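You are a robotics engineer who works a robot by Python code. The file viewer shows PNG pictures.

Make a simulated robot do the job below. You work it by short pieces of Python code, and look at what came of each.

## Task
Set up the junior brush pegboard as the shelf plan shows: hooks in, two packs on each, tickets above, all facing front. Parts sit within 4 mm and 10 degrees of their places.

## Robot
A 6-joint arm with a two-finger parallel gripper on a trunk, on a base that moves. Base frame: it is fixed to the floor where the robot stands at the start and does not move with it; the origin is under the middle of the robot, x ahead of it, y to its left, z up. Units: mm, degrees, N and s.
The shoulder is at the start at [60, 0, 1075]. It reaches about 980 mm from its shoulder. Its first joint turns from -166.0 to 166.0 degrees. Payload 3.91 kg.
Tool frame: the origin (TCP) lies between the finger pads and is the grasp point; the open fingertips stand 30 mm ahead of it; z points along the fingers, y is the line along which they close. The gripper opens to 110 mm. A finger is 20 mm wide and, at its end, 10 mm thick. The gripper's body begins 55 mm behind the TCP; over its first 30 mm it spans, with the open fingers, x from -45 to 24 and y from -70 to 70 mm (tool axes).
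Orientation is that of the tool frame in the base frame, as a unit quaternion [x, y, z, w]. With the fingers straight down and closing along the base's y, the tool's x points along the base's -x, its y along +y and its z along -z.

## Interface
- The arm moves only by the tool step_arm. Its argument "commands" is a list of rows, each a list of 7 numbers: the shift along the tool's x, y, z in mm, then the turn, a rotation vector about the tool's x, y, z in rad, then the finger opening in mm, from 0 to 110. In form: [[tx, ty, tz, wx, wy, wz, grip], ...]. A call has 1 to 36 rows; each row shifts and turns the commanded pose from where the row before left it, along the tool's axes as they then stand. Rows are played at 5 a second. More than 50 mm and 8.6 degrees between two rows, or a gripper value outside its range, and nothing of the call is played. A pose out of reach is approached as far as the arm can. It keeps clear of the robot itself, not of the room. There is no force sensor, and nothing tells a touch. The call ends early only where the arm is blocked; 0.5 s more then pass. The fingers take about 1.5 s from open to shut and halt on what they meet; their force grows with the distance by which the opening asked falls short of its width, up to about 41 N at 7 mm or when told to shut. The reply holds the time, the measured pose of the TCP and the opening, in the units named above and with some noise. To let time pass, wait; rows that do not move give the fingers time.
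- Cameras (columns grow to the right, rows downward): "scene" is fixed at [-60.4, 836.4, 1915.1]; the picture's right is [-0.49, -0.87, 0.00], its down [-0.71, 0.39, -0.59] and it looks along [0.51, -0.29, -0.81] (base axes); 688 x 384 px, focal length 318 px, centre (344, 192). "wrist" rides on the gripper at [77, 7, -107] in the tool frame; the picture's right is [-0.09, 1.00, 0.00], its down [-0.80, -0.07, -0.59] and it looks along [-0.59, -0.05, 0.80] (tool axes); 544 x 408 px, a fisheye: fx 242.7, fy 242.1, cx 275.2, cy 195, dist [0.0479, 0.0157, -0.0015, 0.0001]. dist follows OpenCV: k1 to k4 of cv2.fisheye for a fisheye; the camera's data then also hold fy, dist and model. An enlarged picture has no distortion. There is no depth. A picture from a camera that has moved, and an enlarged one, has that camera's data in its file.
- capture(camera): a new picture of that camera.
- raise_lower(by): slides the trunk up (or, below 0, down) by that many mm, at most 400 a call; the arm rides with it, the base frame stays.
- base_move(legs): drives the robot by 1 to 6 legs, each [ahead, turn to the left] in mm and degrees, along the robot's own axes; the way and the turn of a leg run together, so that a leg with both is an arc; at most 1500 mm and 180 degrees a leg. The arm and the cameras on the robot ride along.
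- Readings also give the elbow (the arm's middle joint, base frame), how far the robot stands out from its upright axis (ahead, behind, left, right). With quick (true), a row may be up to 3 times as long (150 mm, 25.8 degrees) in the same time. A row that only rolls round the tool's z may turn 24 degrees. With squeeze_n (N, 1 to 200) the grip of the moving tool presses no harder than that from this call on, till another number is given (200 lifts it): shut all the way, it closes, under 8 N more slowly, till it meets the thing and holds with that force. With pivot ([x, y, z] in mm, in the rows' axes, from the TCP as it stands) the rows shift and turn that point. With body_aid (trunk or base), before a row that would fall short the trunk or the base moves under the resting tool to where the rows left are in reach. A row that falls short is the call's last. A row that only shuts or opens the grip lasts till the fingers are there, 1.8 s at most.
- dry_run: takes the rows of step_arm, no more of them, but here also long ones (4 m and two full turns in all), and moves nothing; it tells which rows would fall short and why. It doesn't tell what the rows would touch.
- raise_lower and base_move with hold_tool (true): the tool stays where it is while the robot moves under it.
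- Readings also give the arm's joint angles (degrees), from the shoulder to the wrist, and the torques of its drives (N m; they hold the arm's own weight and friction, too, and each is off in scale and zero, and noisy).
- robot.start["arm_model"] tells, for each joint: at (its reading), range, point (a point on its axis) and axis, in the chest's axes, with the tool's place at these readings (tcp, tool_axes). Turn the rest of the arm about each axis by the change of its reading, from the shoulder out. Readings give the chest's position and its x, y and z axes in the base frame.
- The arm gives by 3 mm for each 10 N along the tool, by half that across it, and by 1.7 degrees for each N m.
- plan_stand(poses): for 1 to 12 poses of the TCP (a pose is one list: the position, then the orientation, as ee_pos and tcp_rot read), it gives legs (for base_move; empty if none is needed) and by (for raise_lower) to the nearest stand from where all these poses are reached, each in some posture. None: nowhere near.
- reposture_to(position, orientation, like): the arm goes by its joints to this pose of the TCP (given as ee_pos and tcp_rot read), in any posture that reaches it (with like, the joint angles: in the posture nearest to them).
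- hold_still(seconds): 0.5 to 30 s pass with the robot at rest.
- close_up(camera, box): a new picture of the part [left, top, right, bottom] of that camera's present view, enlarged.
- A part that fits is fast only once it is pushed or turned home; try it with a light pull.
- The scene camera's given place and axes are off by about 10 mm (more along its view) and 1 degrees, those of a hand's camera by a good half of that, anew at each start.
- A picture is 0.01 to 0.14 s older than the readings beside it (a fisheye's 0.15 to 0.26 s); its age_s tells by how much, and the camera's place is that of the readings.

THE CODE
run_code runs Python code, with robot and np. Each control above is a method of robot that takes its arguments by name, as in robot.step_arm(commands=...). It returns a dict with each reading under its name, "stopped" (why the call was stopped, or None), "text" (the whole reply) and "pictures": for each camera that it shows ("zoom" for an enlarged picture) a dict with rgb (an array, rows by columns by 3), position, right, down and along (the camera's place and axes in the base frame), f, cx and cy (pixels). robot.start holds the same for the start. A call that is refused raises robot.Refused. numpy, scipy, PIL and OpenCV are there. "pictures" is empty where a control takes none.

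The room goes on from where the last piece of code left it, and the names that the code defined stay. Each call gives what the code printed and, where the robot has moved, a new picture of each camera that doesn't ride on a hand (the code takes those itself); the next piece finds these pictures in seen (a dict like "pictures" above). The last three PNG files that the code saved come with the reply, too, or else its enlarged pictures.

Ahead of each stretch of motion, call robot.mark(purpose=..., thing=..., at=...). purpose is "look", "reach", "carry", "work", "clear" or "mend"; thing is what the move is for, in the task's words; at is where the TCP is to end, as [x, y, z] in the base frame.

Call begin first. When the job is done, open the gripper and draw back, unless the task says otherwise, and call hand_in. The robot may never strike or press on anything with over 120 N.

Request:
begin()

```text
The code runs in /workdir/runs/start0.
t: 0.0
ee_pos: [420.1, 86.8, 1344.3]
tcp_rot: [0.0, 1.0, 0.0, 0.0]
gripper_width: 110.1
joint angles: [-13.5, -4.5, 0.0, 89.1, 0.0, 95.5, 13.5]
joint torques: [0.01, -9.75, 0.31, -7.05, 0.09, 0.07, 0.01]
elbow: [63.8, 2.8, 1476.8]
trunk travel left (down, up): [-500.0, 110.0]
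robot x, y, heading: [0.7, 0.6, 0.3]
stands out: [467.0, 260.0, 266.0, 263.0]
chest position: [0.8, -1.1, 1075.2]
chest axes: [[1.0, 0.0, 0.0], [0.0, 1.0, 0.0], [0.0, 0.0, 1.0]]
at 0 s; pictures: scene
```

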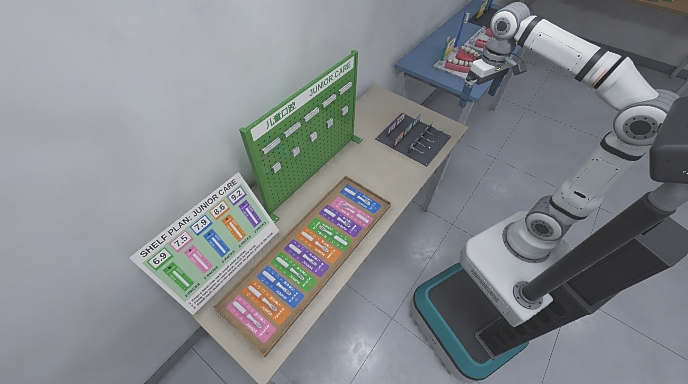

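```python
from PIL import Image
import json
print({k:(v if k not in('pictures','text') else None) for k,v in robot.start.items()})
def save(p,name):
    Image.fromarray(np.asarray(p['rgb']).astype(np.uint8)).save(name)
Z={}
for n,b in dict(plan=[120,165,290,320],board=[230,40,380,230],mat=[365,100,460,175]).items():
    r=robot.close_up(camera='scene',box=b)
    p=r['pictures']['zoom'];Z[n]=p
    print(n,p['rgb'].shape,{k:v for k,v in p.items() if k!='rgb'})
    save(p,n+'.png')
```

```text
{'stopped': None, 'text': None, 't': 0.0, 'ee_pos': [420.1, 86.8, 1344.3], 'tcp_rot': [0.0, 1.0, 0.0, 0.0], 'gripper_width': 110.1, 'joint angles': [-13.5, -4.5, 0.0, 89.1, 0.0, 95.5, 13.5], 'joint torques': [0.01, -9.75, 0.31, -7.05, 0.09, 0.07, 0.01], 'elbow': [63.8, 2.8, 1476.8], 'trunk travel left (down, up)': [-500.0, 110.0], 'robot x, y, heading': [0.7, 0.6, 0.3], 'stands out': [467.0, 260.0, 266.0, 263.0], 'chest position': [0.8, -1.1, 1075.2], 'chest axes': [[1.0, 0.0, 0.0], [0.0, 1.0, 0.0], [0.0, 0.0, 1.0]], 'pictures': None, 'arm_model': {'at': [-13.46, -4.54, 0.0, 89.06, 0.0, 95.47, 13.46], 'range': [[-164.0, 164.0], [-84.0, 118.0], [0.0, 0.0], [2.0, 147.0], [-164.0, 164.0], [-115.0, 115.0], [-172.0, 172.0]], 'point': [[60.0, 0.0, -159.8], [60.0, 0.0, 0.2], [50.7, -2.2, 119.8], [65.8, 1.4, 401.9], [176.9, 27.9, 450.8], [420.5, 86.2, 474.9], [420.5, 86.2, 404.9]], 'axis': [[0.0, 0.0, -1.0], [-0.2327, 0.9725, 0.0], [0.0, 0.0, 0.0], [-0.2327, 0.9725, 0.0], [0.9681, 0.2317, 0.0955], [-0.2327, 0.9725, 0.0], [0.0001, 0.0, -1.0]], 'slides': [False, False, False, False, False, False, False], 'tcp': [420.5, 86.2, 269.9], 'tool_axes': [[-1.0, 0.0, -0.0001], [0.0, 1.0, 0.0], [0.0001, 0.0, -1.0]]}}
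plan (384, 688, 3) {'position': array([ -60.4,  836.4, 1915.1]), 'right': array([-0.4866, -0.8736,  0.    ]), 'down': array([-0.7072,  0.3939, -0.5872]), 'along': array([ 0.5129, -0.2857, -0.8095]), 'f': 788.2, 'cx': 688.4, 'cy': 66.9, 'age_s': 0.121}
board (384, 688, 3) {'position': array([ -60.4,  836.4, 1915.1]), 'right': array([-0.4866, -0.8736,  0.    ]), 'down': array([-0.7072,  0.3939, -0.5872]), 'along': array([ 0.5129, -0.2857, -0.8095]), 'f': 643.0, 'cx': 422.8, 'cy': 307.2, 'age_s': 0.121}
mat (384, 688, 3) {'position': array([ -60.4,  836.4, 1915.1]), 'right': array([-0.4866, -0.8736,  0.    ]), 'down': array([-0.7072,  0.3939, -0.5872]), 'along': array([ 0.5129, -0.2857, -0.8095]), 'f': 1628.9, 'cx': -6.7, 'cy': 471.0, 'age_s': 0.121}
at 0 s; pictures: plan.png, board.png, mat.png
```

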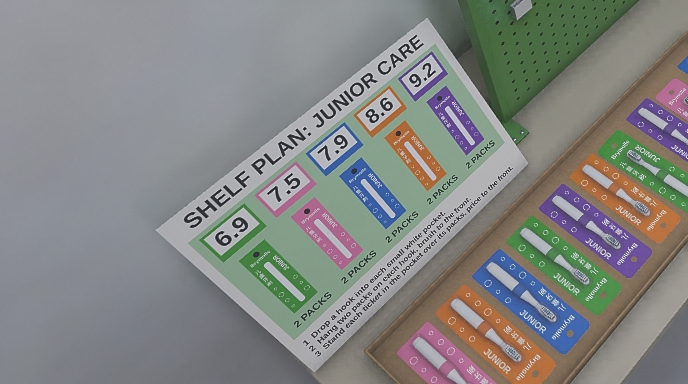

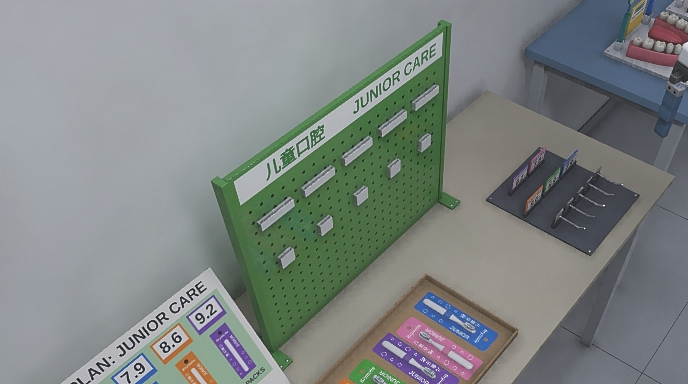

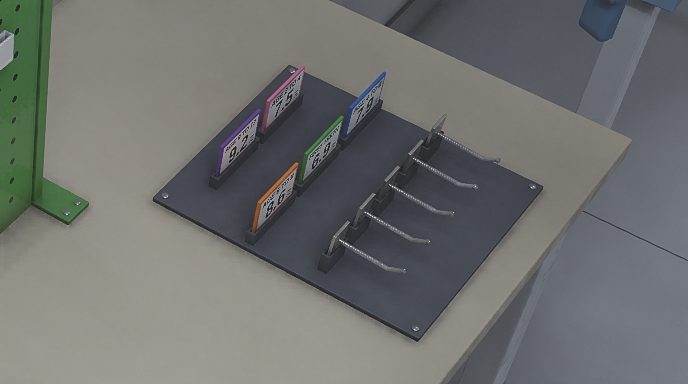

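```python
def cu(n,b,cam='scene'):
    r=robot.close_up(camera=cam,box=b)
    p=r['pictures']['zoom'];Z[n]=p
    save(p,n+'.png'); return p
cu('plan2',[175,225,285,315])
cu('tray1',[290,170,400,270])
cu('tray2',[210,250,330,365])
```

```text
at 0 s; pictures: plan2.png, tray1.png, tray2.png
```

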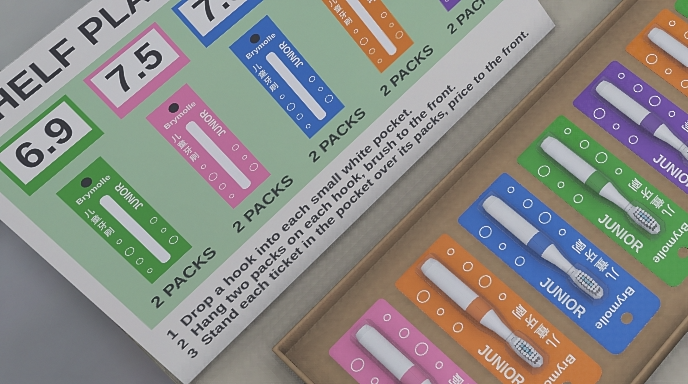

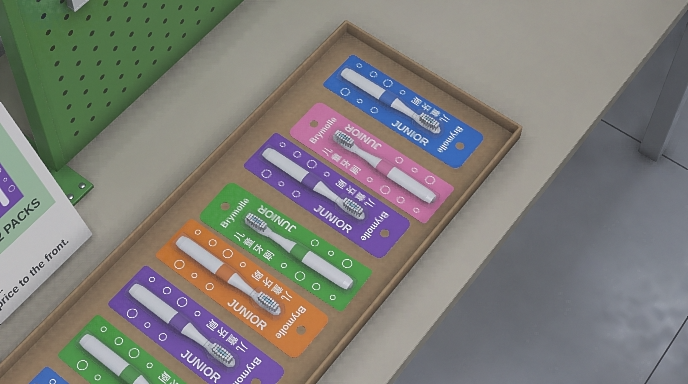

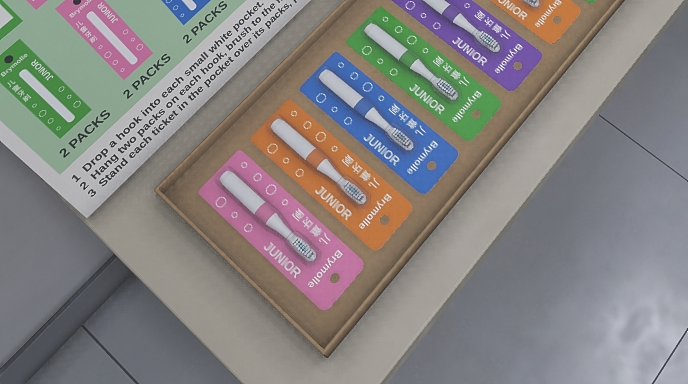

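```python
cu('b1',[250,120,320,180])
cu('b2',[300,75,365,140])
cu('hooks',[400,120,450,165])
```

```text
at 0 s; pictures: b1.png, b2.png, hooks.png
```

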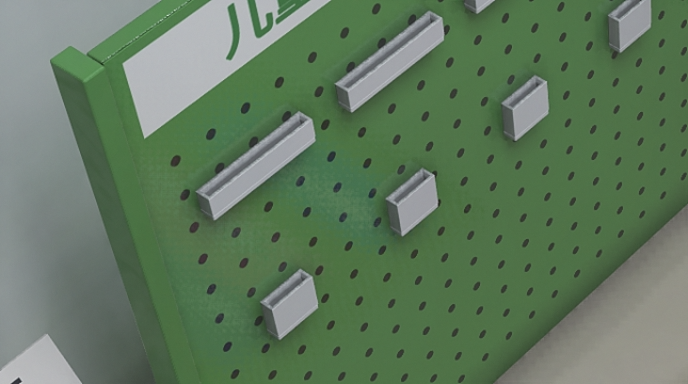

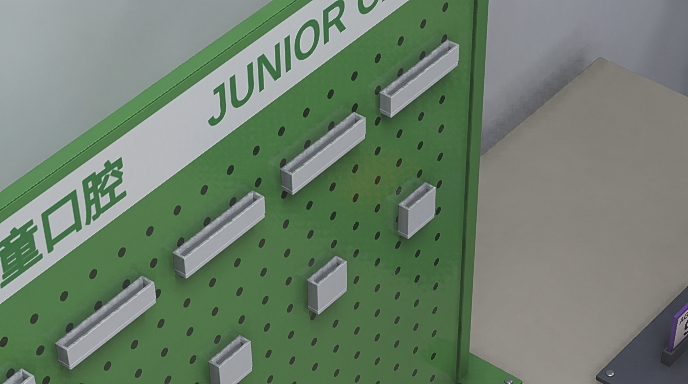

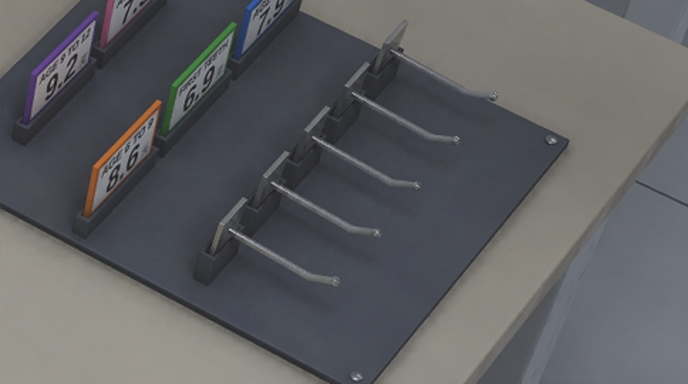

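```python
r=robot.capture(camera='wrist')
W0=r['pictures']['wrist']
print({k:v for k,v in W0.items() if k!='rgb'})
print(r['text'])
Image.fromarray(W0['rgb']).resize((1088,816),Image.LANCZOS).save('w0.png')
S0=robot.start['pictures']['scene']
print({k:v for k,v in S0.items() if k!='rgb'})
Image.fromarray(S0['rgb']).resize((1376,768),Image.LANCZOS).save('s0.png')
```

```text
{'position': array([ 342. ,   93.1, 1450.5]), 'right': array([0.0874, 0.9962, 0.0013]), 'down': array([ 0.8015, -0.0711,  0.5938]), 'along': array([ 0.5917, -0.0507, -0.8046]), 'f': 242.7, 'cx': 275.2, 'cy': 195.0, 'fy': 242.1, 'dist': array([ 0.0479,  0.0157, -0.0015,  0.0001]), 'model': 'fisheye', 'age_s': 0.189}
taken
{'position': array([ -60.4,  836.4, 1915.1]), 'right': array([-0.4866, -0.8736,  0.    ]), 'down': array([-0.7072,  0.3939, -0.5872]), 'along': array([ 0.5129, -0.2857, -0.8095]), 'f': 318.1, 'cx': 344.0, 'cy': 192.0, 'age_s': 0.121}
at 0 s; pictures: w0.png, s0.png
```

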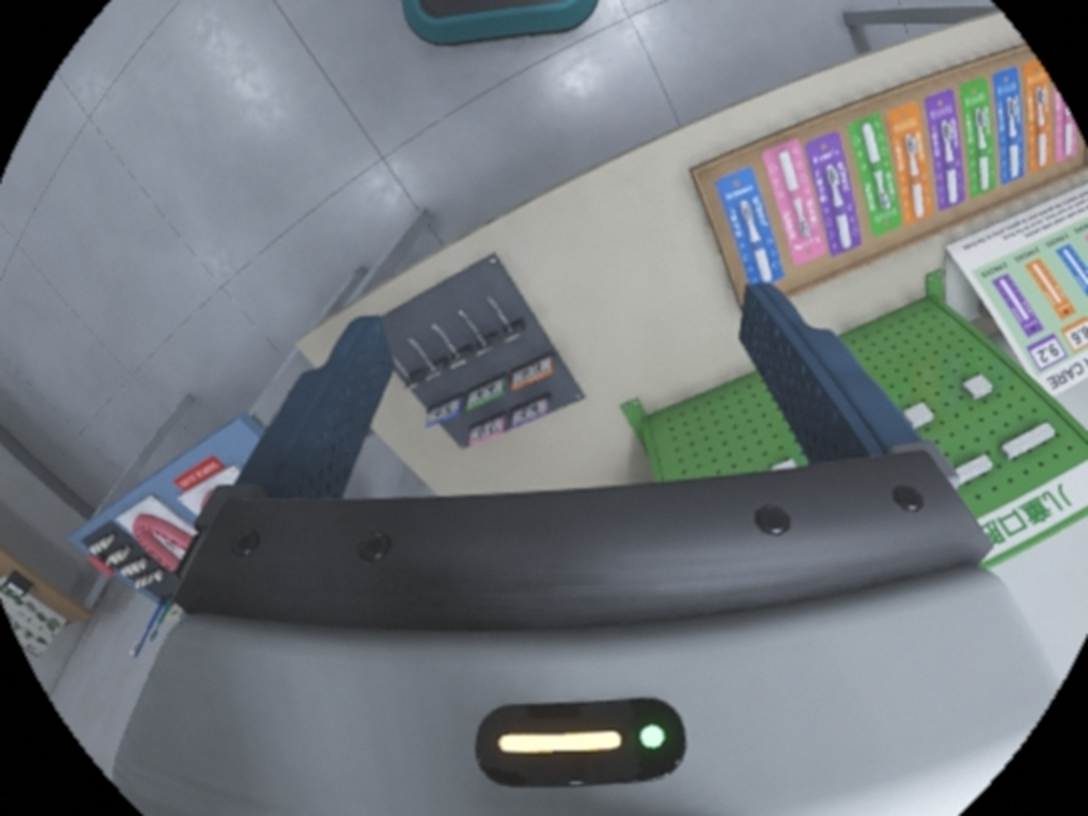

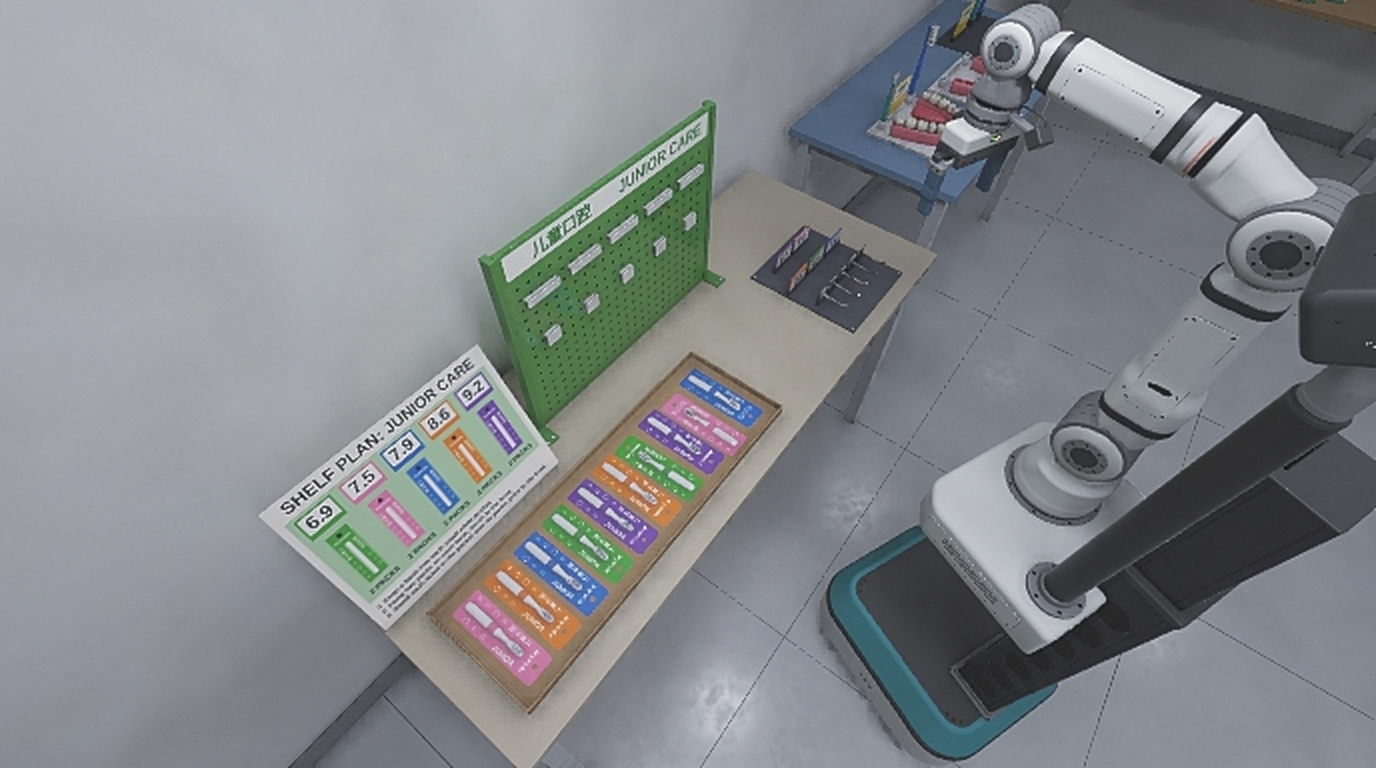

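```python
for n,b in dict(wmat=[180,115,305,235],wtray=[335,15,544,165],wboard=[400,120,544,290]).items():
    p=cu(n,b,'wrist'); print(n,p['rgb'].shape,{k:v for k,v in p.items() if k!='rgb'})
```

```text
wmat (544, 544, 3) {'position': array([ 342. ,   93.1, 1450.5]), 'right': array([0.0874, 0.9962, 0.0013]), 'down': array([ 0.8015, -0.0711,  0.5938]), 'along': array([ 0.5917, -0.0507, -0.8046]), 'f': 987.0, 'cx': 418.2, 'cy': 362.1, 'age_s': 0.189}
wtray (544, 544, 3) {'position': array([ 342. ,   93.1, 1450.5]), 'right': array([0.0874, 0.9962, 0.0013]), 'down': array([ 0.8015, -0.0711,  0.5938]), 'along': array([ 0.5917, -0.0507, -0.8046]), 'f': 269.6, 'cx': -34.4, 'cy': 578.0, 'age_s': 0.189}
wboard (544, 544, 3) {'position': array([ 342. ,   93.1, 1450.5]), 'right': array([0.0874, 0.9962, 0.0013]), 'down': array([ 0.8015, -0.0711,  0.5938]), 'along': array([ 0.5917, -0.0507, -0.8046]), 'f': 433.2, 'cx': -241.2, 'cy': 239.7, 'age_s': 0.189}
at 0 s; pictures: wmat.png, wtray.png, wboard.png
```

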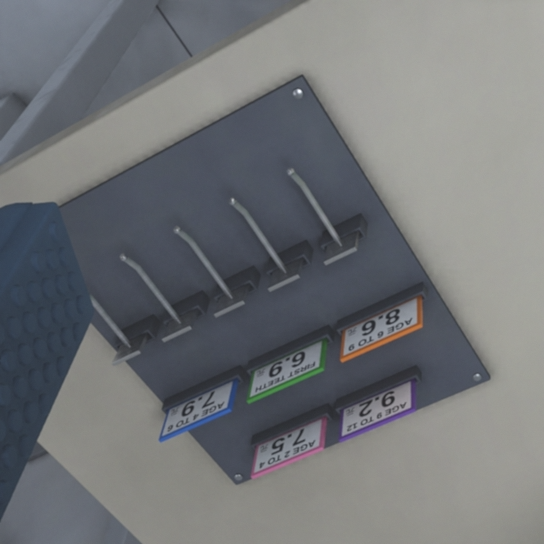

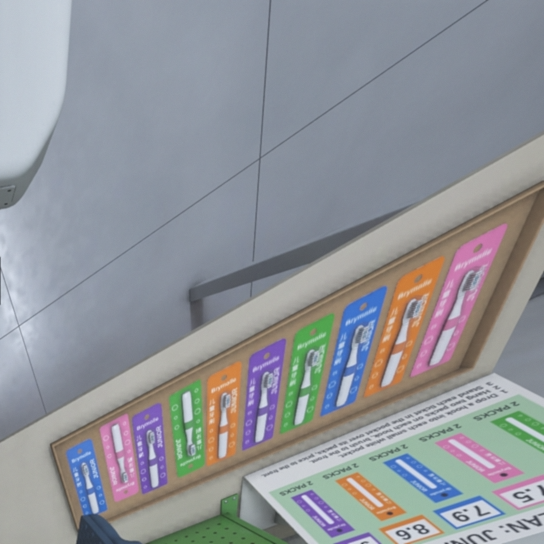

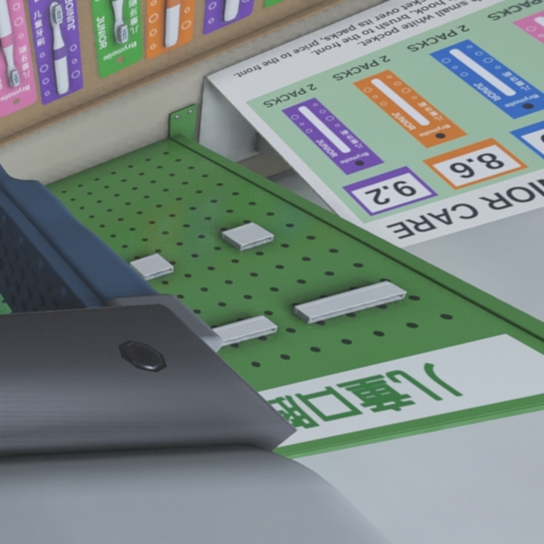

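```python
import cv2
from scipy.spatial.transform import Rotation as Rot
from scipy.optimize import least_squares
np.set_printoptions(precision=2,suppress=True,linewidth=160)
def camR(p):
    M=np.array([p['right'],p['down'],p['along']],float).T
    u,s,vt=np.linalg.svd(M); return u@vt
def cray(p,uv):
    u,v=uv
    if p.get('model')=='fisheye':
        x=(u-p['cx'])/p['f']; y=(v-p['cy'])/p['fy']; td=np.hypot(x,y); k=p['dist']; t=td
        for _ in range(20):
            t-= (t*(1+k[0]*t**2+k[1]*t**4+k[2]*t**6+k[3]*t**8)-td)/(1+3*k[0]*t**2+5*k[1]*t**4+7*k[2]*t**6+9*k[3]*t**8)
        s=np.sin(t)/max(td,1e-9); d=np.array([x*s,y*s,np.cos(t)])
    else:
        d=np.array([(u-p['cx'])/p['f'],(v-p['cy'])/p['f'],1.]); d/=np.linalg.norm(d)
    return d
def ray(p,uv):
    return np.array(p['position'],float),camR(p)@cray(p,uv)
def cproj(p,c):
    c=np.atleast_2d(c)
    if p.get('model')=='fisheye':
        r=np.hypot(c[:,0],c[:,1]); t=np.arctan2(r,c[:,2]); k=p['dist']
        td=t*(1+k[0]*t**2+k[1]*t**4+k[2]*t**6+k[3]*t**8); s=td/np.maximum(r,1e-9)
        return np.c_[p['cx']+p['f']*c[:,0]*s,p['cy']+p['fy']*c[:,1]*s]
    return np.c_[p['cx']+p['f']*c[:,0]/c[:,2],p['cy']+p['f']*c[:,1]/c[:,2]]
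def proj(p,X):
    X=np.atleast_2d(X); return cproj(p,(X-np.array(p['position']))@camR(p))
def tri(*obs):
    A=np.zeros((3,3));b=np.zeros(3);rs=[ray(p,uv) for p,uv in obs]
    for o,d in rs:
        M=np.eye(3)-np.outer(d,d);A+=M;b+=M@o
    X=np.linalg.solve(A,b)
    return X,[round(float(np.linalg.norm(np.cross(X-o,d))),1) for o,d in rs]
def onz(p,uv,z):
    o,d=ray(p,uv);return o+d*(z-o[2])/d[2]
print('screw near-left',tri((Z['mat'],(416,329)),(Z['wmat'],(298,93))))
print('screw far-left',tri((Z['mat'],(165,196)),(Z['wmat'],(478,377))))
print('screw far-right',tri((Z['mat'],(292,70)),(Z['wmat'],(238,478))))
for a,b in [((335,281),(291,172)),((376,233),(233,201)),((416,185),(177,230)),((456,140),(123,258))]:
    print('tip',tri((Z['hooks'],a),(Z['wmat'],b)))
print('tray corner',tri((Z['tray1'],(520,128)),(Z['wtray'],(52,444))))
print('pocket1 front top left',tri((Z['b1'],(277,311)),(Z['wboard'],(273,237))))
print('foot',tri((Z['tray1'],(86,186)),(Z['wboard'],(189,111))))
```

```text
screw near-left (array([623.15, -15.95, 735.51]), [13.0, 13.0])
screw far-left (array([895.94, 101.16, 736.61]), [5.9, 5.9])
screw far-right (array([1027.35, -152.93,  701.73]), [2.3, 2.3])
tip (array([672.16, -27.94, 764.11]), [11.4, 11.4])
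tip (array([696.93, -79.11, 755.01]), [11.4, 11.4])
tip (array([ 723.32, -132.15,  745.38]), [11.2, 11.2])
tip (array([ 751.06, -187.78,  733.26]), [10.4, 10.4])
tray corner (array([492.26, 285.44, 779.37]), [16.0, 16.0])
pocket1 front top left (array([ 711.59,  693.13, 1026.25]), [5.0, 5.0])
foot (array([649.21, 742.22, 796.26]), [12.3, 12.3])
at 0 s; pictures: none, as the robot has not moved
```

```python
def mosaic(x0,y0,x1,y1,s=6):
    Wd,H=int((x1-x0)*s),int((y1-y0)*s)
    out=np.zeros((H,Wd,3),np.float32); wt=np.zeros((H,Wd),np.float32)
    P=dict(S0); f0=S0['f']
    P.update(f=f0*s,cx=(S0['cx']-x0)*s,cy=(S0['cy']-y0)*s)
    for yy in np.arange(y0,y1,58):
        for xx in np.arange(x0,x1,106):
            bx=int(min(xx,688-114));by=int(min(yy,384-64))
            p=robot.close_up(camera='scene',box=[bx,by,bx+114,by+64])['pictures']['zoom']
            k=P['f']/p['f']
            # continuous coords (pixel centre = i+0.5)
            A=np.array([[k,0,P['cx']-k*p['cx']+0.5*k-0.5],[0,k,P['cy']-k*p['cy']+0.5*k-0.5]])
            h,w=p['rgb'].shape[:2]
            m=np.outer(np.minimum(np.minimum(np.arange(h),np.arange(h)[::-1]),15)+0.01,np.minimum(np.minimum(np.arange(w),np.arange(w)[::-1]),15)+0.01).astype(np.float32)
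            out+=cv2.warpAffine(p['rgb'].astype(np.float32)*m[...,None],A,(Wd,H)); wt+=cv2.warpAffine(m,A,(Wd,H))
    P['rgb']=(out/np.maximum(wt,1e-6)[...,None]).clip(0,255).astype(np.uint8)
    return P
M0=mosaic(180,0,580,384)
print(M0['rgb'].shape,M0['f'],M0['cx'],M0['cy'])
def crop(p,box,name,s=1,grid=0,gamma=1):
    x0,y0,x1,y1=[int(v) for v in box]
    im=np.array(Image.fromarray(p['rgb']).crop((x0,y0,x1,y1)).resize((int((x1-x0)*s),int((y1-y0)*s)),Image.BICUBIC))
    if gamma!=1: im=(255*(im/255.)**gamma).astype(np.uint8)
    Image.fromarray(im).save(name+'.png')
crop(M0,(300,250,1200,1400),'m1')
crop(M0,(1000,450,1800,1100),'m2',1.5)
crop(M0,(150,1000,1350,2304),'m3')
```

```text
(2304, 2400, 3) 1908.6000000000001 984.0 1152.0
at 0 s; pictures: m1.png, m2.png, m3.png
```

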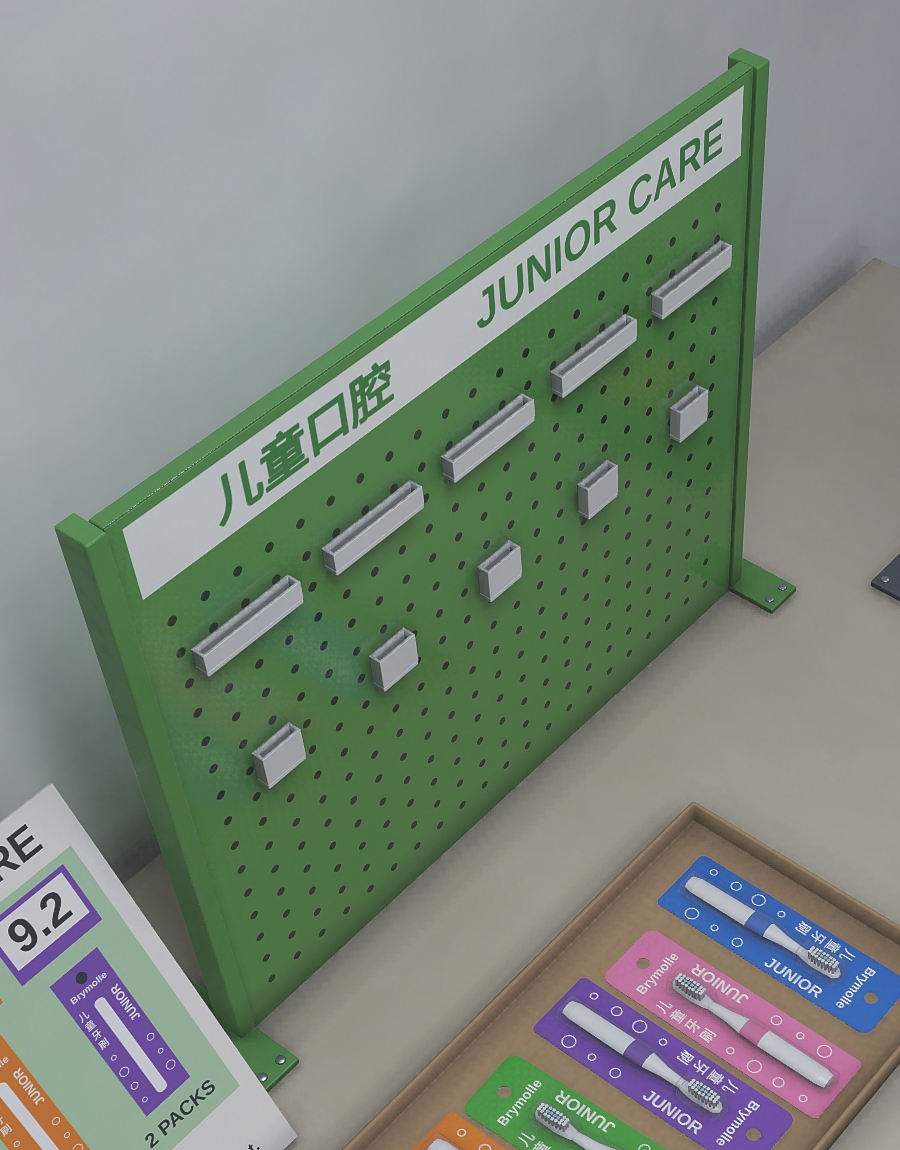

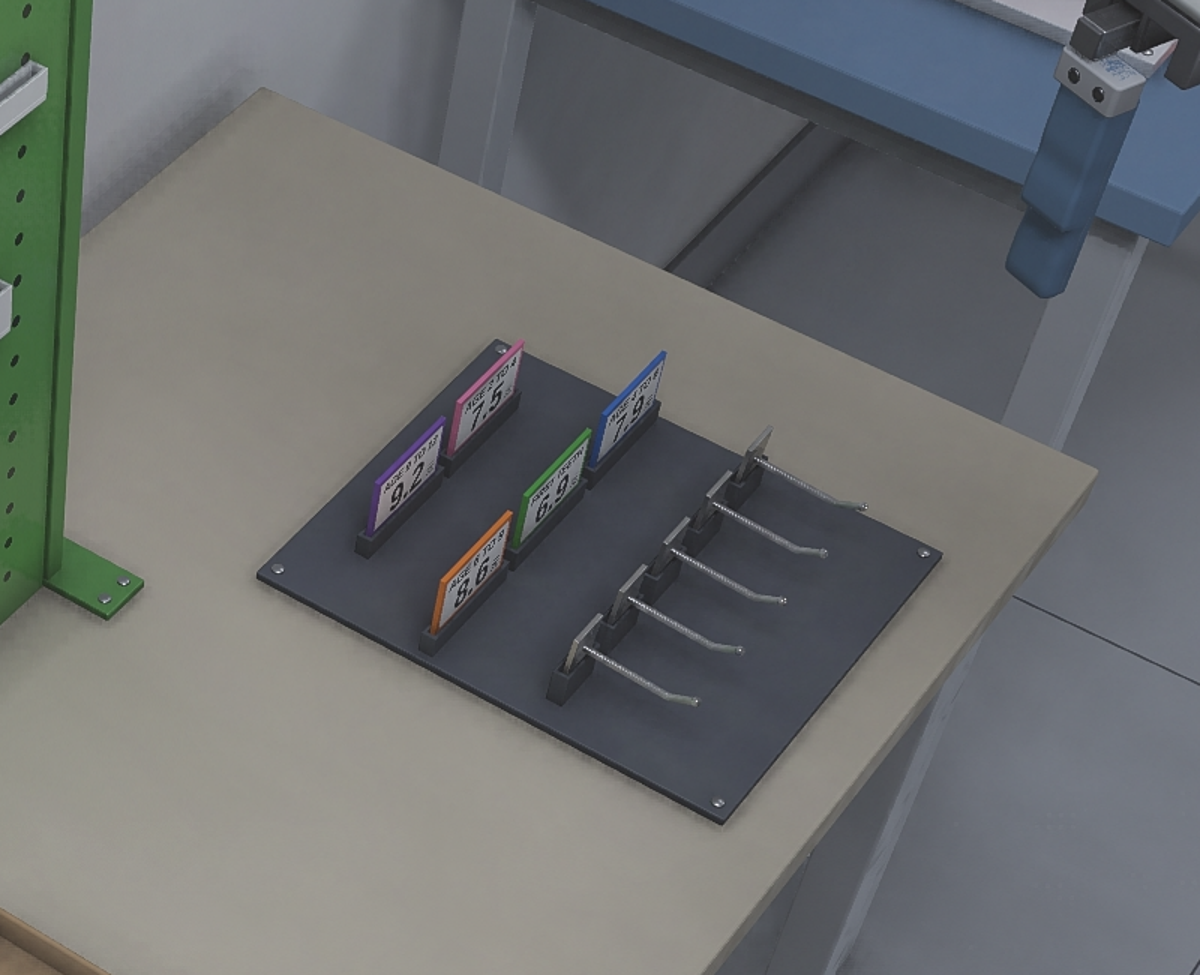

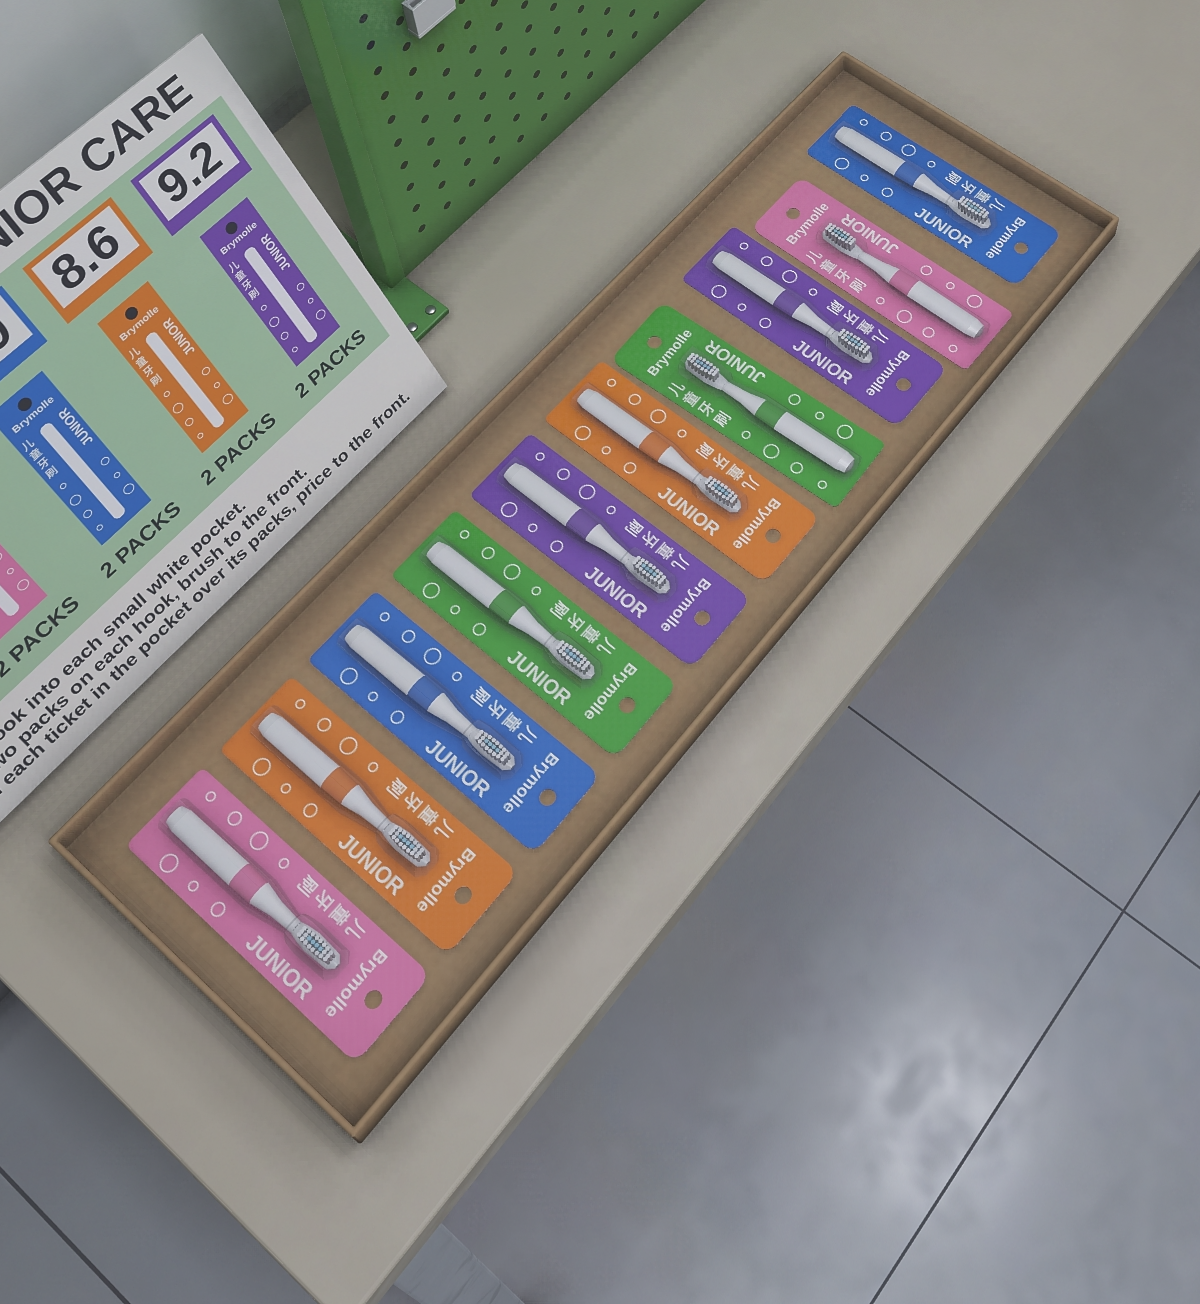

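```python
from scipy import ndimage as ndi
def blobs(img,mask=None,size=21,thr=0.25,amin=10,amax=400):
    g=img[...,1].astype(np.float32)
    bg=cv2.medianBlur(img[...,1].copy(),size|1).astype(np.float32)
    d=((bg-g)/np.maximum(bg,1)).clip(0,1)
    m=d>thr
    if mask is not None: m&=mask
    lab,n=ndi.label(m); out=[]
    for i,sl in enumerate(ndi.find_objects(lab),1):
        mm=lab[sl]==i; a=mm.sum()
        if a<amin or a>amax: continue
        yy,xx=np.nonzero(mm); w=d[sl][mm]
        out.append([sl[1].start+(xx*w).sum()/w.sum()+0.5,sl[0].start+(yy*w).sum()/w.sum()+0.5,a])
    return np.array(out)
mask=np.zeros(M0['rgb'].shape[:2],np.uint8)
cv2.fillPoly(mask,[np.array([[155,605],[735,175],[722,580],[262,1005]])+[300,250]],1)
B=blobs(M0['rgb'],mask>0)
print(len(B))
# columns counted from left (i), rows from top (j)
seed={(0,0):(172,621),(1,0):(205,596),(2,0):(238,571),(0,1):(181,652),(0,3):(198,712),(0,14):(271,979),(20,0):(717,207),(19,0):(695,224)}
# count columns first along top row
top=[b for b in B if abs((b[1]-250)-(621+(b[0]-300-172)*(207-621)/(717-172)))<5]
top=sorted(top,key=lambda b:b[0]);print(len(top),np.array(top)[:,:2]-[300,250])
left=[b for b in B if abs((b[0]-300)-(172+(b[1]-250-621)*(271-172)/(979-621)))<5]
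left=sorted(left,key=lambda b:b[1]);print(len(left),np.array(left)[:,:2]-[300,250])
```

```text
300
21 [[172.26 620.94]
 [205.38 595.8 ]
 [237.73 571.29]
 [269.43 547.3 ]
 [300.31 523.89]
 [330.72 500.9 ]
 [360.29 478.34]
 [389.41 456.21]
 [417.81 434.81]
 [445.61 413.83]
 [472.98 393.04]
 [499.68 372.85]
 [525.79 353.03]
 [551.53 333.47]
 [576.71 314.32]
 [601.34 295.72]
 [625.61 277.27]
 [649.32 259.37]
 [672.73 241.6 ]
 [695.43 224.39]
 [717.91 207.36]]
15 [[172.26 620.94]
 [181.2  652.65]
 [189.56 683.3 ]
 [197.82 712.83]
 [205.84 741.14]
 [213.48 768.54]
 [220.87 795.11]
 [228.01 820.62]
 [234.93 845.54]
 [241.53 869.49]
 [248.1  892.6 ]
 [254.36 914.98]
 [260.37 936.8 ]
 [266.3  957.84]
 [271.96 978.25]]
at 0 s; pictures: none, as the robot has not moved
```

```python
top=np.array(top);left=np.array(left)
ij=np.array([[i,0] for i in range(21)]+[[0,j] for j in range(15)],float)
uv=np.r_[top[:,:2],left[:,:2]]
# add seed on the far corner
ij=np.r_[ij,[[20,14]]];uv=np.r_[uv,[[706+300,566+250]]]
H,_=cv2.findHomography(ij,uv)
for it in range(3):
    g=cv2.perspectiveTransform(B[None,:,:2],np.linalg.inv(H))[0]
    ok=(np.abs(g-np.round(g)).max(1)<(0.25 if it==0 else 0.06))
    H,_=cv2.findHomography(np.round(g[ok]),B[ok,:2])
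GI=np.round(g[ok]);GU=B[ok,:2]
print(ok.sum(),np.abs(cv2.perspectiveTransform(GI[None],H)[0]-GU).std())
# board frame B: x into the board, y left, z up ; origin at centre column, top row
def fit(q):
    R=Rot.from_rotvec(q[:3]).as_matrix()
    X=np.c_[0*GI[:,0],-(GI[:,0]-10)*25,-GI[:,1]*q[6]]
    return (proj(M0,X@R.T+q[3:6])-GU).ravel()
s=least_squares(fit,[0,0,0.43,820,500,1150,25])
print(s.x,np.degrees(s.x[:3]),np.sqrt(np.mean(s.fun**2)))
RB=Rot.from_rotvec(s.x[:3]).as_matrix();OB=s.x[3:6]
print(Rot.from_matrix(RB).as_euler('ZYX',degrees=True))
# the scene camera in the board frame (pitch 25)
def inframe(p,R,O):
    q=dict(p);q['position']=R.T@(np.array(p['position'])-O)
    for k in('right','down','along'):q[k]=R.T@np.array(p[k])
    return q
MB=inframe(M0,RB,OB);print(MB['position'])
def onx(p,uv,x):
    o,d=ray(p,uv);return o+d*(x-o[0])/d[0]
def ony(p,uv,y):
    o,d=ray(p,uv);return o+d*(y-o[1])/d[1]
crop(M0,(470,800,750,1060),'m1',4)
crop(M0,(840,470,1060,710),'m2',4)
```

```text
285 0.12470995259385853
[   0.02   -0.      0.41  824.95  491.6  1149.83   25.  ] [ 1.1  -0.17 23.27] 0.14344529221184932
[23.27 -0.38  1.03]
[-671.99  680.3   757.63]
at 0 s; pictures: m1.png, m2.png
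```

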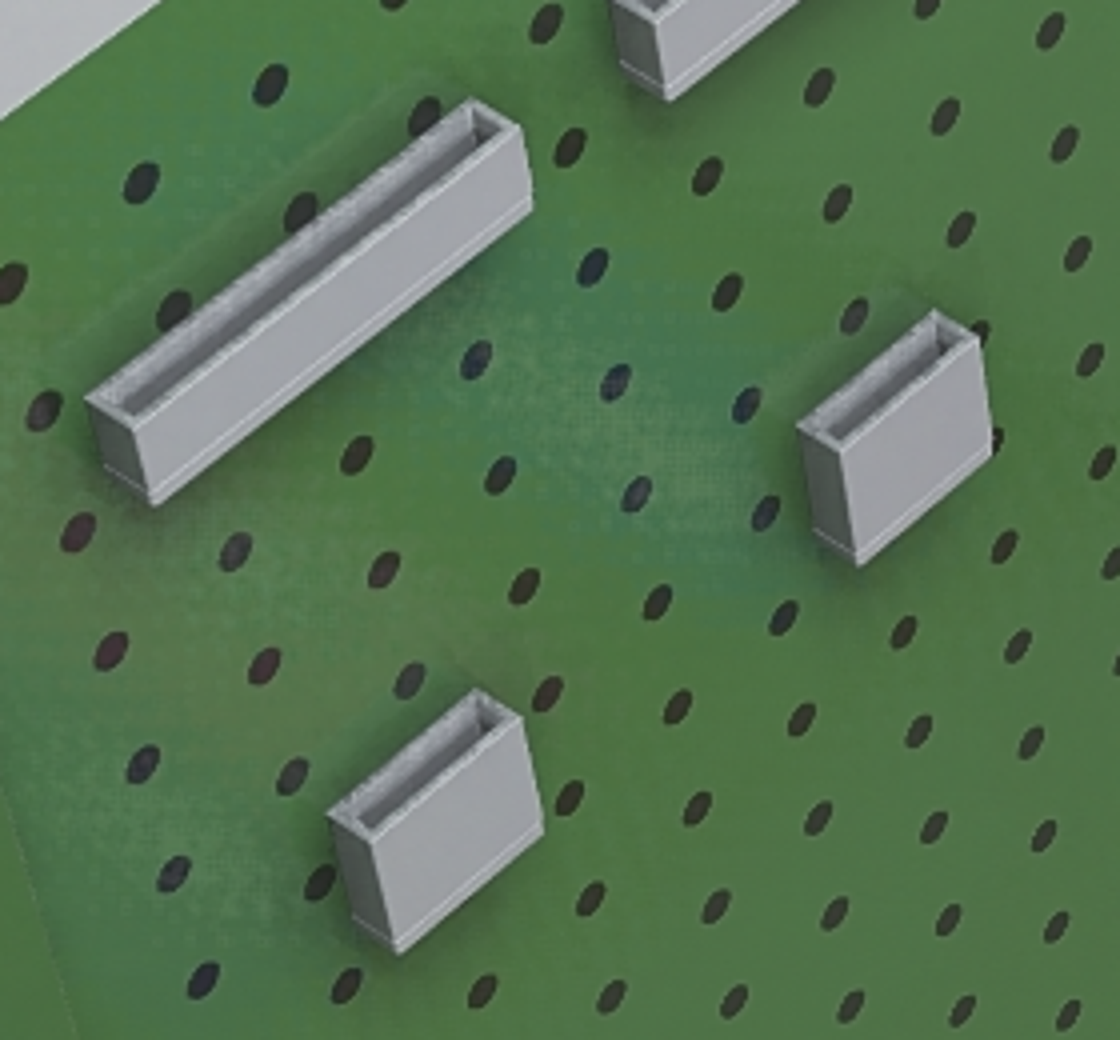

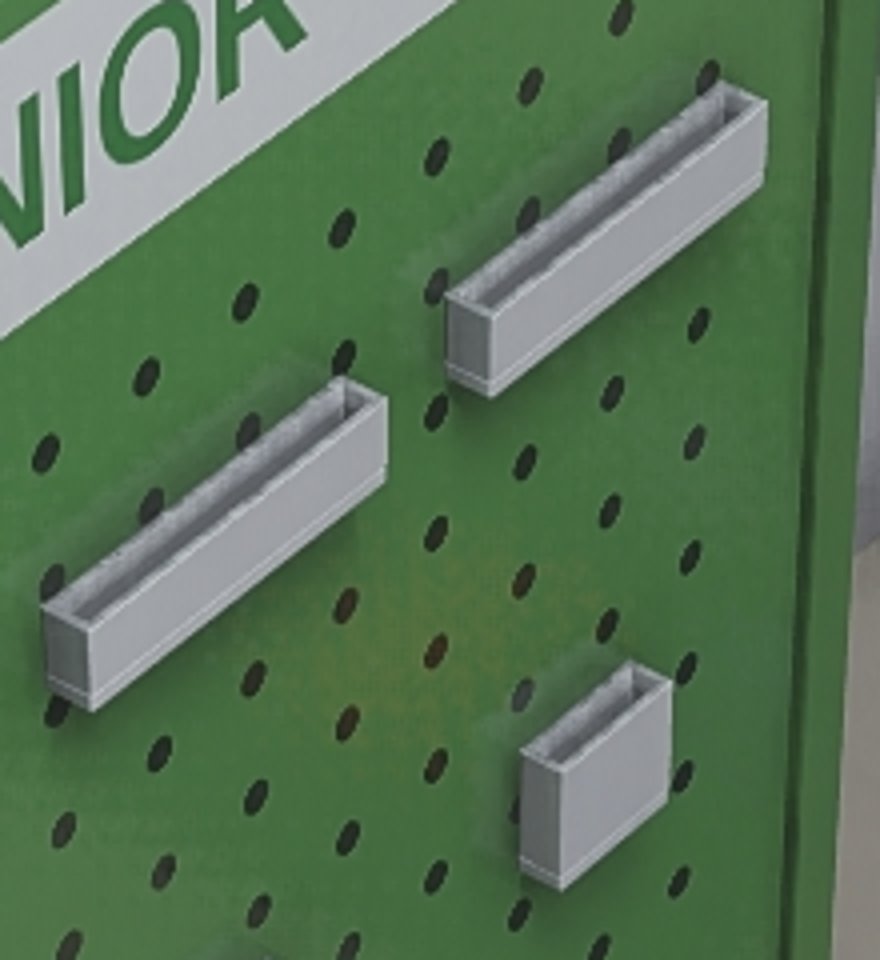

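```python
def c1(u,v): return (470+u/4,800+v/4)
def c2(u,v): return (840+u/4,470+v/4)
def pocket(c,bl,br,fl,fr,flb):
    a=onx(MB,c(*bl),0);b=onx(MB,c(*br),0);z=(a[2]+b[2])/2
    f1=onz(MB,c(*fl),z);f2=onz(MB,c(*fr),z);bt=onx(MB,c(*flb),f1[0])
    print(a,b,f1,f2,bt,'centre',(a[1]+b[1])/2,'w',a[1]-b[1])
pocket(c1,(328,813),(476,688),(371,842),(523,716),(399,955))
pocket(c1,(797,427),(934,310),(842,452),(980,335),(861,567))
pocket(c2,(520,749),(633,661),(561,770),(673,681),(561,890))
pocket(c1,(86,398),(472,98),(133,428),(521,126),(155,506))
pocket(c2,(42,605),(343,376),(90,630),(389,399),(93,712))
pocket(c2,(446,294),(722,80),(492,315),(768,102),(492,398))
print('board bottom',onx(MB,(300+500,250+795),0),onx(MB,(300+300,250+985),0))
# grid holes seen in the wrist picture
p=cu('wb2',[455,150,544,250],'wrist')
p=cu('wb3',[300,180,410,250],'wrist')
```

```text
[   0.    220.48 -137.5 ] [   0.    188.2  -136.94] [  -9.57  220.71 -137.22] [  -9.62  187.69 -137.22] [  -9.57  220.67 -164.27] centre 204.33858214920198 w 32.27703026275066
[   0.    115.62 -137.72] [   0.     83.15 -136.92] [  -9.71  115.43 -137.32] [  -9.36   82.41 -137.32] [  -9.71  115.31 -164.38] centre 99.38459233098592 w 32.477856426309245
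[   0.   -199.51 -136.6 ] [   0.   -233.17 -137.8 ] [  -8.88 -200.12 -137.2 ] [  -9.57 -232.61 -137.2 ] [  -8.88 -200.79 -165.04] centre -216.33822984885342 w 33.660122542976296
[  0.   242.87 -28.22] [  0.   165.98 -27.92] [ -9.53 242.92 -28.07] [ -9.53 165.62 -28.07] [ -9.53 242.72 -44.15] centre 204.42627323012707 w 76.88680471183278
[  0.   -72.26 -27.59] [   0.   -149.81  -28.27] [ -9.75 -72.59 -27.93] [ -10.04 -149.43  -27.93] [ -9.75 -72.47 -44.16] centre -111.0364098532994 w 77.54466326463933
[   0.   -177.45  -27.79] [   0.   -254.41  -27.64] [  -9.59 -177.69  -27.72] [  -9.9  -254.42  -27.72] [  -9.59 -177.89  -44.34] centre -215.92993330967374 w 76.96707449089286
board bottom [   0.      9.75 -376.37] [   0.    228.99 -382.61]
at 0 s; pictures: wb2.png, wb3.png
```

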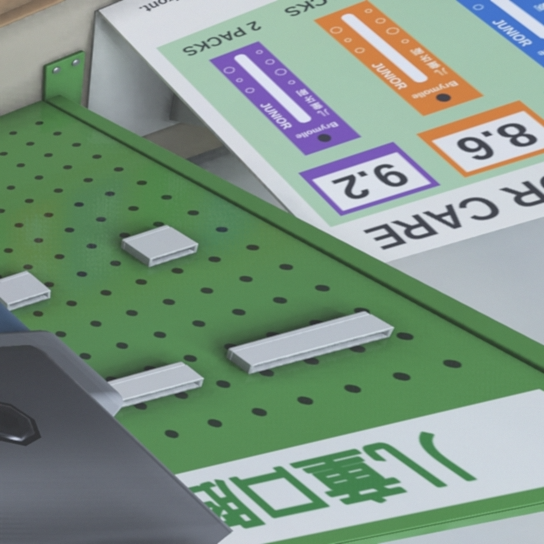

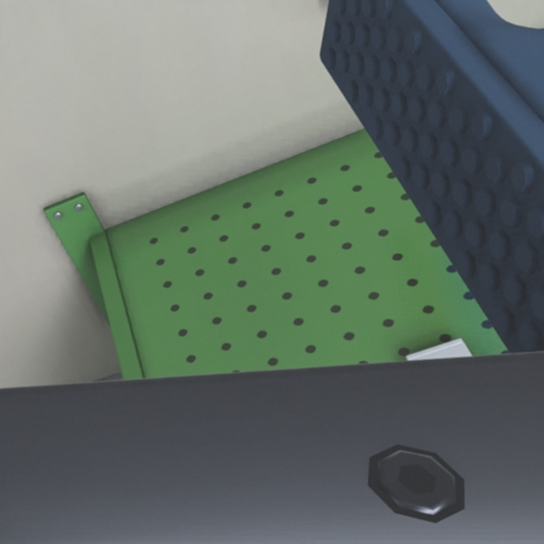

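```python
def G3(ij):
    ij=np.atleast_2d(ij).astype(float); return np.c_[0*ij[:,0],-(ij[:,0]-10)*25,-ij[:,1]*25]
ALLIJ=np.array([[i,j] for i in range(21) for j in range(15)])
def greenmask(img):
    m=cv2.medianBlur(img.copy(),25).astype(int)
    return (m[...,1]>m[...,0]*1.25)&(m[...,1]>m[...,2]*1.25)
seeds=[(Z['wb2'],(0,0),(453,364)),(Z['wb2'],(1,0),(402,377)),(Z['wb2'],(0,1),(405,337)),(Z['wb2'],(6,0),(171,434)),(Z['wb3'],(20,14),(154,240)),(Z['wb3'],(19,14),(184,229)),(Z['wb3'],(20,9),(191,358))]
def campose(q): return Rot.from_rotvec(q[:3]).as_matrix(),q[3:6]
def res(q,obs):
    R,C=campose(q)
    return np.concatenate([(cproj(p,(G3(i)-C)@R)-u).ravel() for p,i,u in obs])
Wb=inframe(W0,RB,OB)
q=np.r_[Rot.from_matrix(camR(Wb)).as_rotvec(),Wb['position']]
s=least_squares(res,q,args=(seeds,));q=s.x;print(s.fun)
for it in range(2):
    obs=[]
    for n in('wb2','wb3'):
        p=Z[n];b=blobs(p['rgb'],greenmask(p['rgb']),size=25,amin=8)
        R,C=campose(q);pr=cproj(p,(G3(ALLIJ)-C)@R)
        d=np.linalg.norm(b[:,None,:2]-pr[None],axis=2);k=d.argmin(1);ok=d.min(1)<(4 if it==0 else 1)
        obs.append((p,ALLIJ[k[ok]],b[ok,:2]));print(n,ok.sum(),len(b))
    s=least_squares(res,q,args=(obs,),loss='soft_l1',f_scale=0.3);q=s.x;print(np.sqrt(np.mean(s.fun**2)))
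R,C=campose(q);print('wrist cam in board frame',C)
RBw=camR(W0)@R.T;OBw=np.array(W0['position'])-RBw@C
print(Rot.from_matrix(RBw).as_euler('ZYX',degrees=True),OBw)
print(Rot.from_matrix(RB).as_euler('ZYX',degrees=True),OB)
print('baseline',np.linalg.norm(C-MB['position']),np.linalg.norm(W0['position']-S0['position']))
OBS0=obs;RW0,CW0=R,C
def setpose(p,R,C):
    q=dict(p);q['position']=np.array(C);q['right'],q['down'],q['along']=R[:,0],R[:,1],R[:,2];return q
WM=setpose(Z['wmat'],R,C);ZM=inframe(Z['mat'],RB,OB);ZH=inframe(Z['hooks'],RB,OB)
print('screw near-left',tri((ZM,(416,329)),(WM,(298,93))))
print('screw far-left',tri((ZM,(165,196)),(WM,(478,377))))
print('screw far-right',tri((ZM,(292,70)),(WM,(238,478))))
for a,b in [((335,281),(291,172)),((376,233),(233,201)),((416,185),(177,230)),((456,140),(123,258))]:
    print('tip',tri((ZH,a),(WM,b)))
```

```text
[-0.3   0.32 -0.17 -0.08  0.36 -0.33  0.2   0.05 -0.12  0.28  0.43 -0.3  -0.33  0.05]
wb2 74 82
wb3 58 62
0.419936135982912
wb2 72 82
wb3 48 62
0.09769183910884974
wrist cam in board frame [-575.28 -181.85  278.43]
[23.07  0.64 -0.05] [ 797.21  484.36 1165.47]
[23.27 -0.38  1.03] [ 824.95  491.6  1149.83]
baseline 991.1068666242403 964.5070295233726
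screw near-left (array([-381.47, -374.02, -379.07]), [0.3, 0.3])
screw far-left (array([ -99.44, -373.12, -377.72]), [0.1, 0.1])
screw far-right (array([ -98.31, -616.98, -378.08]), [0.0, 0.0])
tip (array([-345.44, -398.72, -345.2 ]), [0.0, 0.0])
tip (array([-345.4 , -446.98, -345.91]), [0.2, 0.2])
tip (array([-345.08, -495.55, -345.81]), [0.4, 0.4])
tip (array([-345.12, -544.39, -346.35]), [0.1, 0.1])
at 0 s; pictures: none, as the robot has not moved
```

```python
from PIL import ImageDraw
def ortho(p,O,U,V,ur,vr,s,name=None,grid=0,gamma=1):
    us=np.arange(ur[0],ur[1],1/s)+0.5/s;vs=np.arange(vr[0],vr[1],1/s)+0.5/s
    uu,vv=np.meshgrid(us,vs)
    X=np.array(O,float)+uu.reshape(-1,1)*np.array(U,float)+vv.reshape(-1,1)*np.array(V,float)
    m=(proj(p,X)-0.5).astype(np.float32).reshape(len(vs),len(us),2)
    im=cv2.remap(p['rgb'],m[...,0],m[...,1],cv2.INTER_CUBIC)
    if name:
        I=Image.fromarray((255*(im/255.)**gamma).astype(np.uint8));d=ImageDraw.Draw(I,'RGBA')
        if grid:
            for u in np.arange(np.ceil(ur[0]/grid)*grid,ur[1],grid):
                x=(u-ur[0])*s;d.line([x,0,x,I.size[1]],fill=(255,255,0,60));d.text((x+2,2),'%g'%u,fill=(255,255,0,255))
            for v in np.arange(np.ceil(vr[0]/grid)*grid,vr[1],grid):
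                y=(v-vr[0])*s;d.line([0,y,I.size[0],y],fill=(255,255,0,60));d.text((2,y+2),'%g'%v,fill=(255,255,0,255))
        I.save(name+'.png')
    return im
# picture right = -y, down = -x
ortho(MB,(0,0,-381),(0,-1,0),(-1,0,0),(-800,750),(-150,520),1,'m1',50)
ortho(MB,(0,0,-381),(0,-1,0),(-1,0,0),(-680,80),(130,430),2,'m2',50)
for n,b in dict(wh=[200,140,270,200],wt=[205,170,285,230]).items(): cu(n,b,'wrist')
crop(Z['wh'],(0,0,544,544),'m3',2,gamma=0.8)
```

```text
at 0 s; pictures: wh.png, wt.png, m3.png
```

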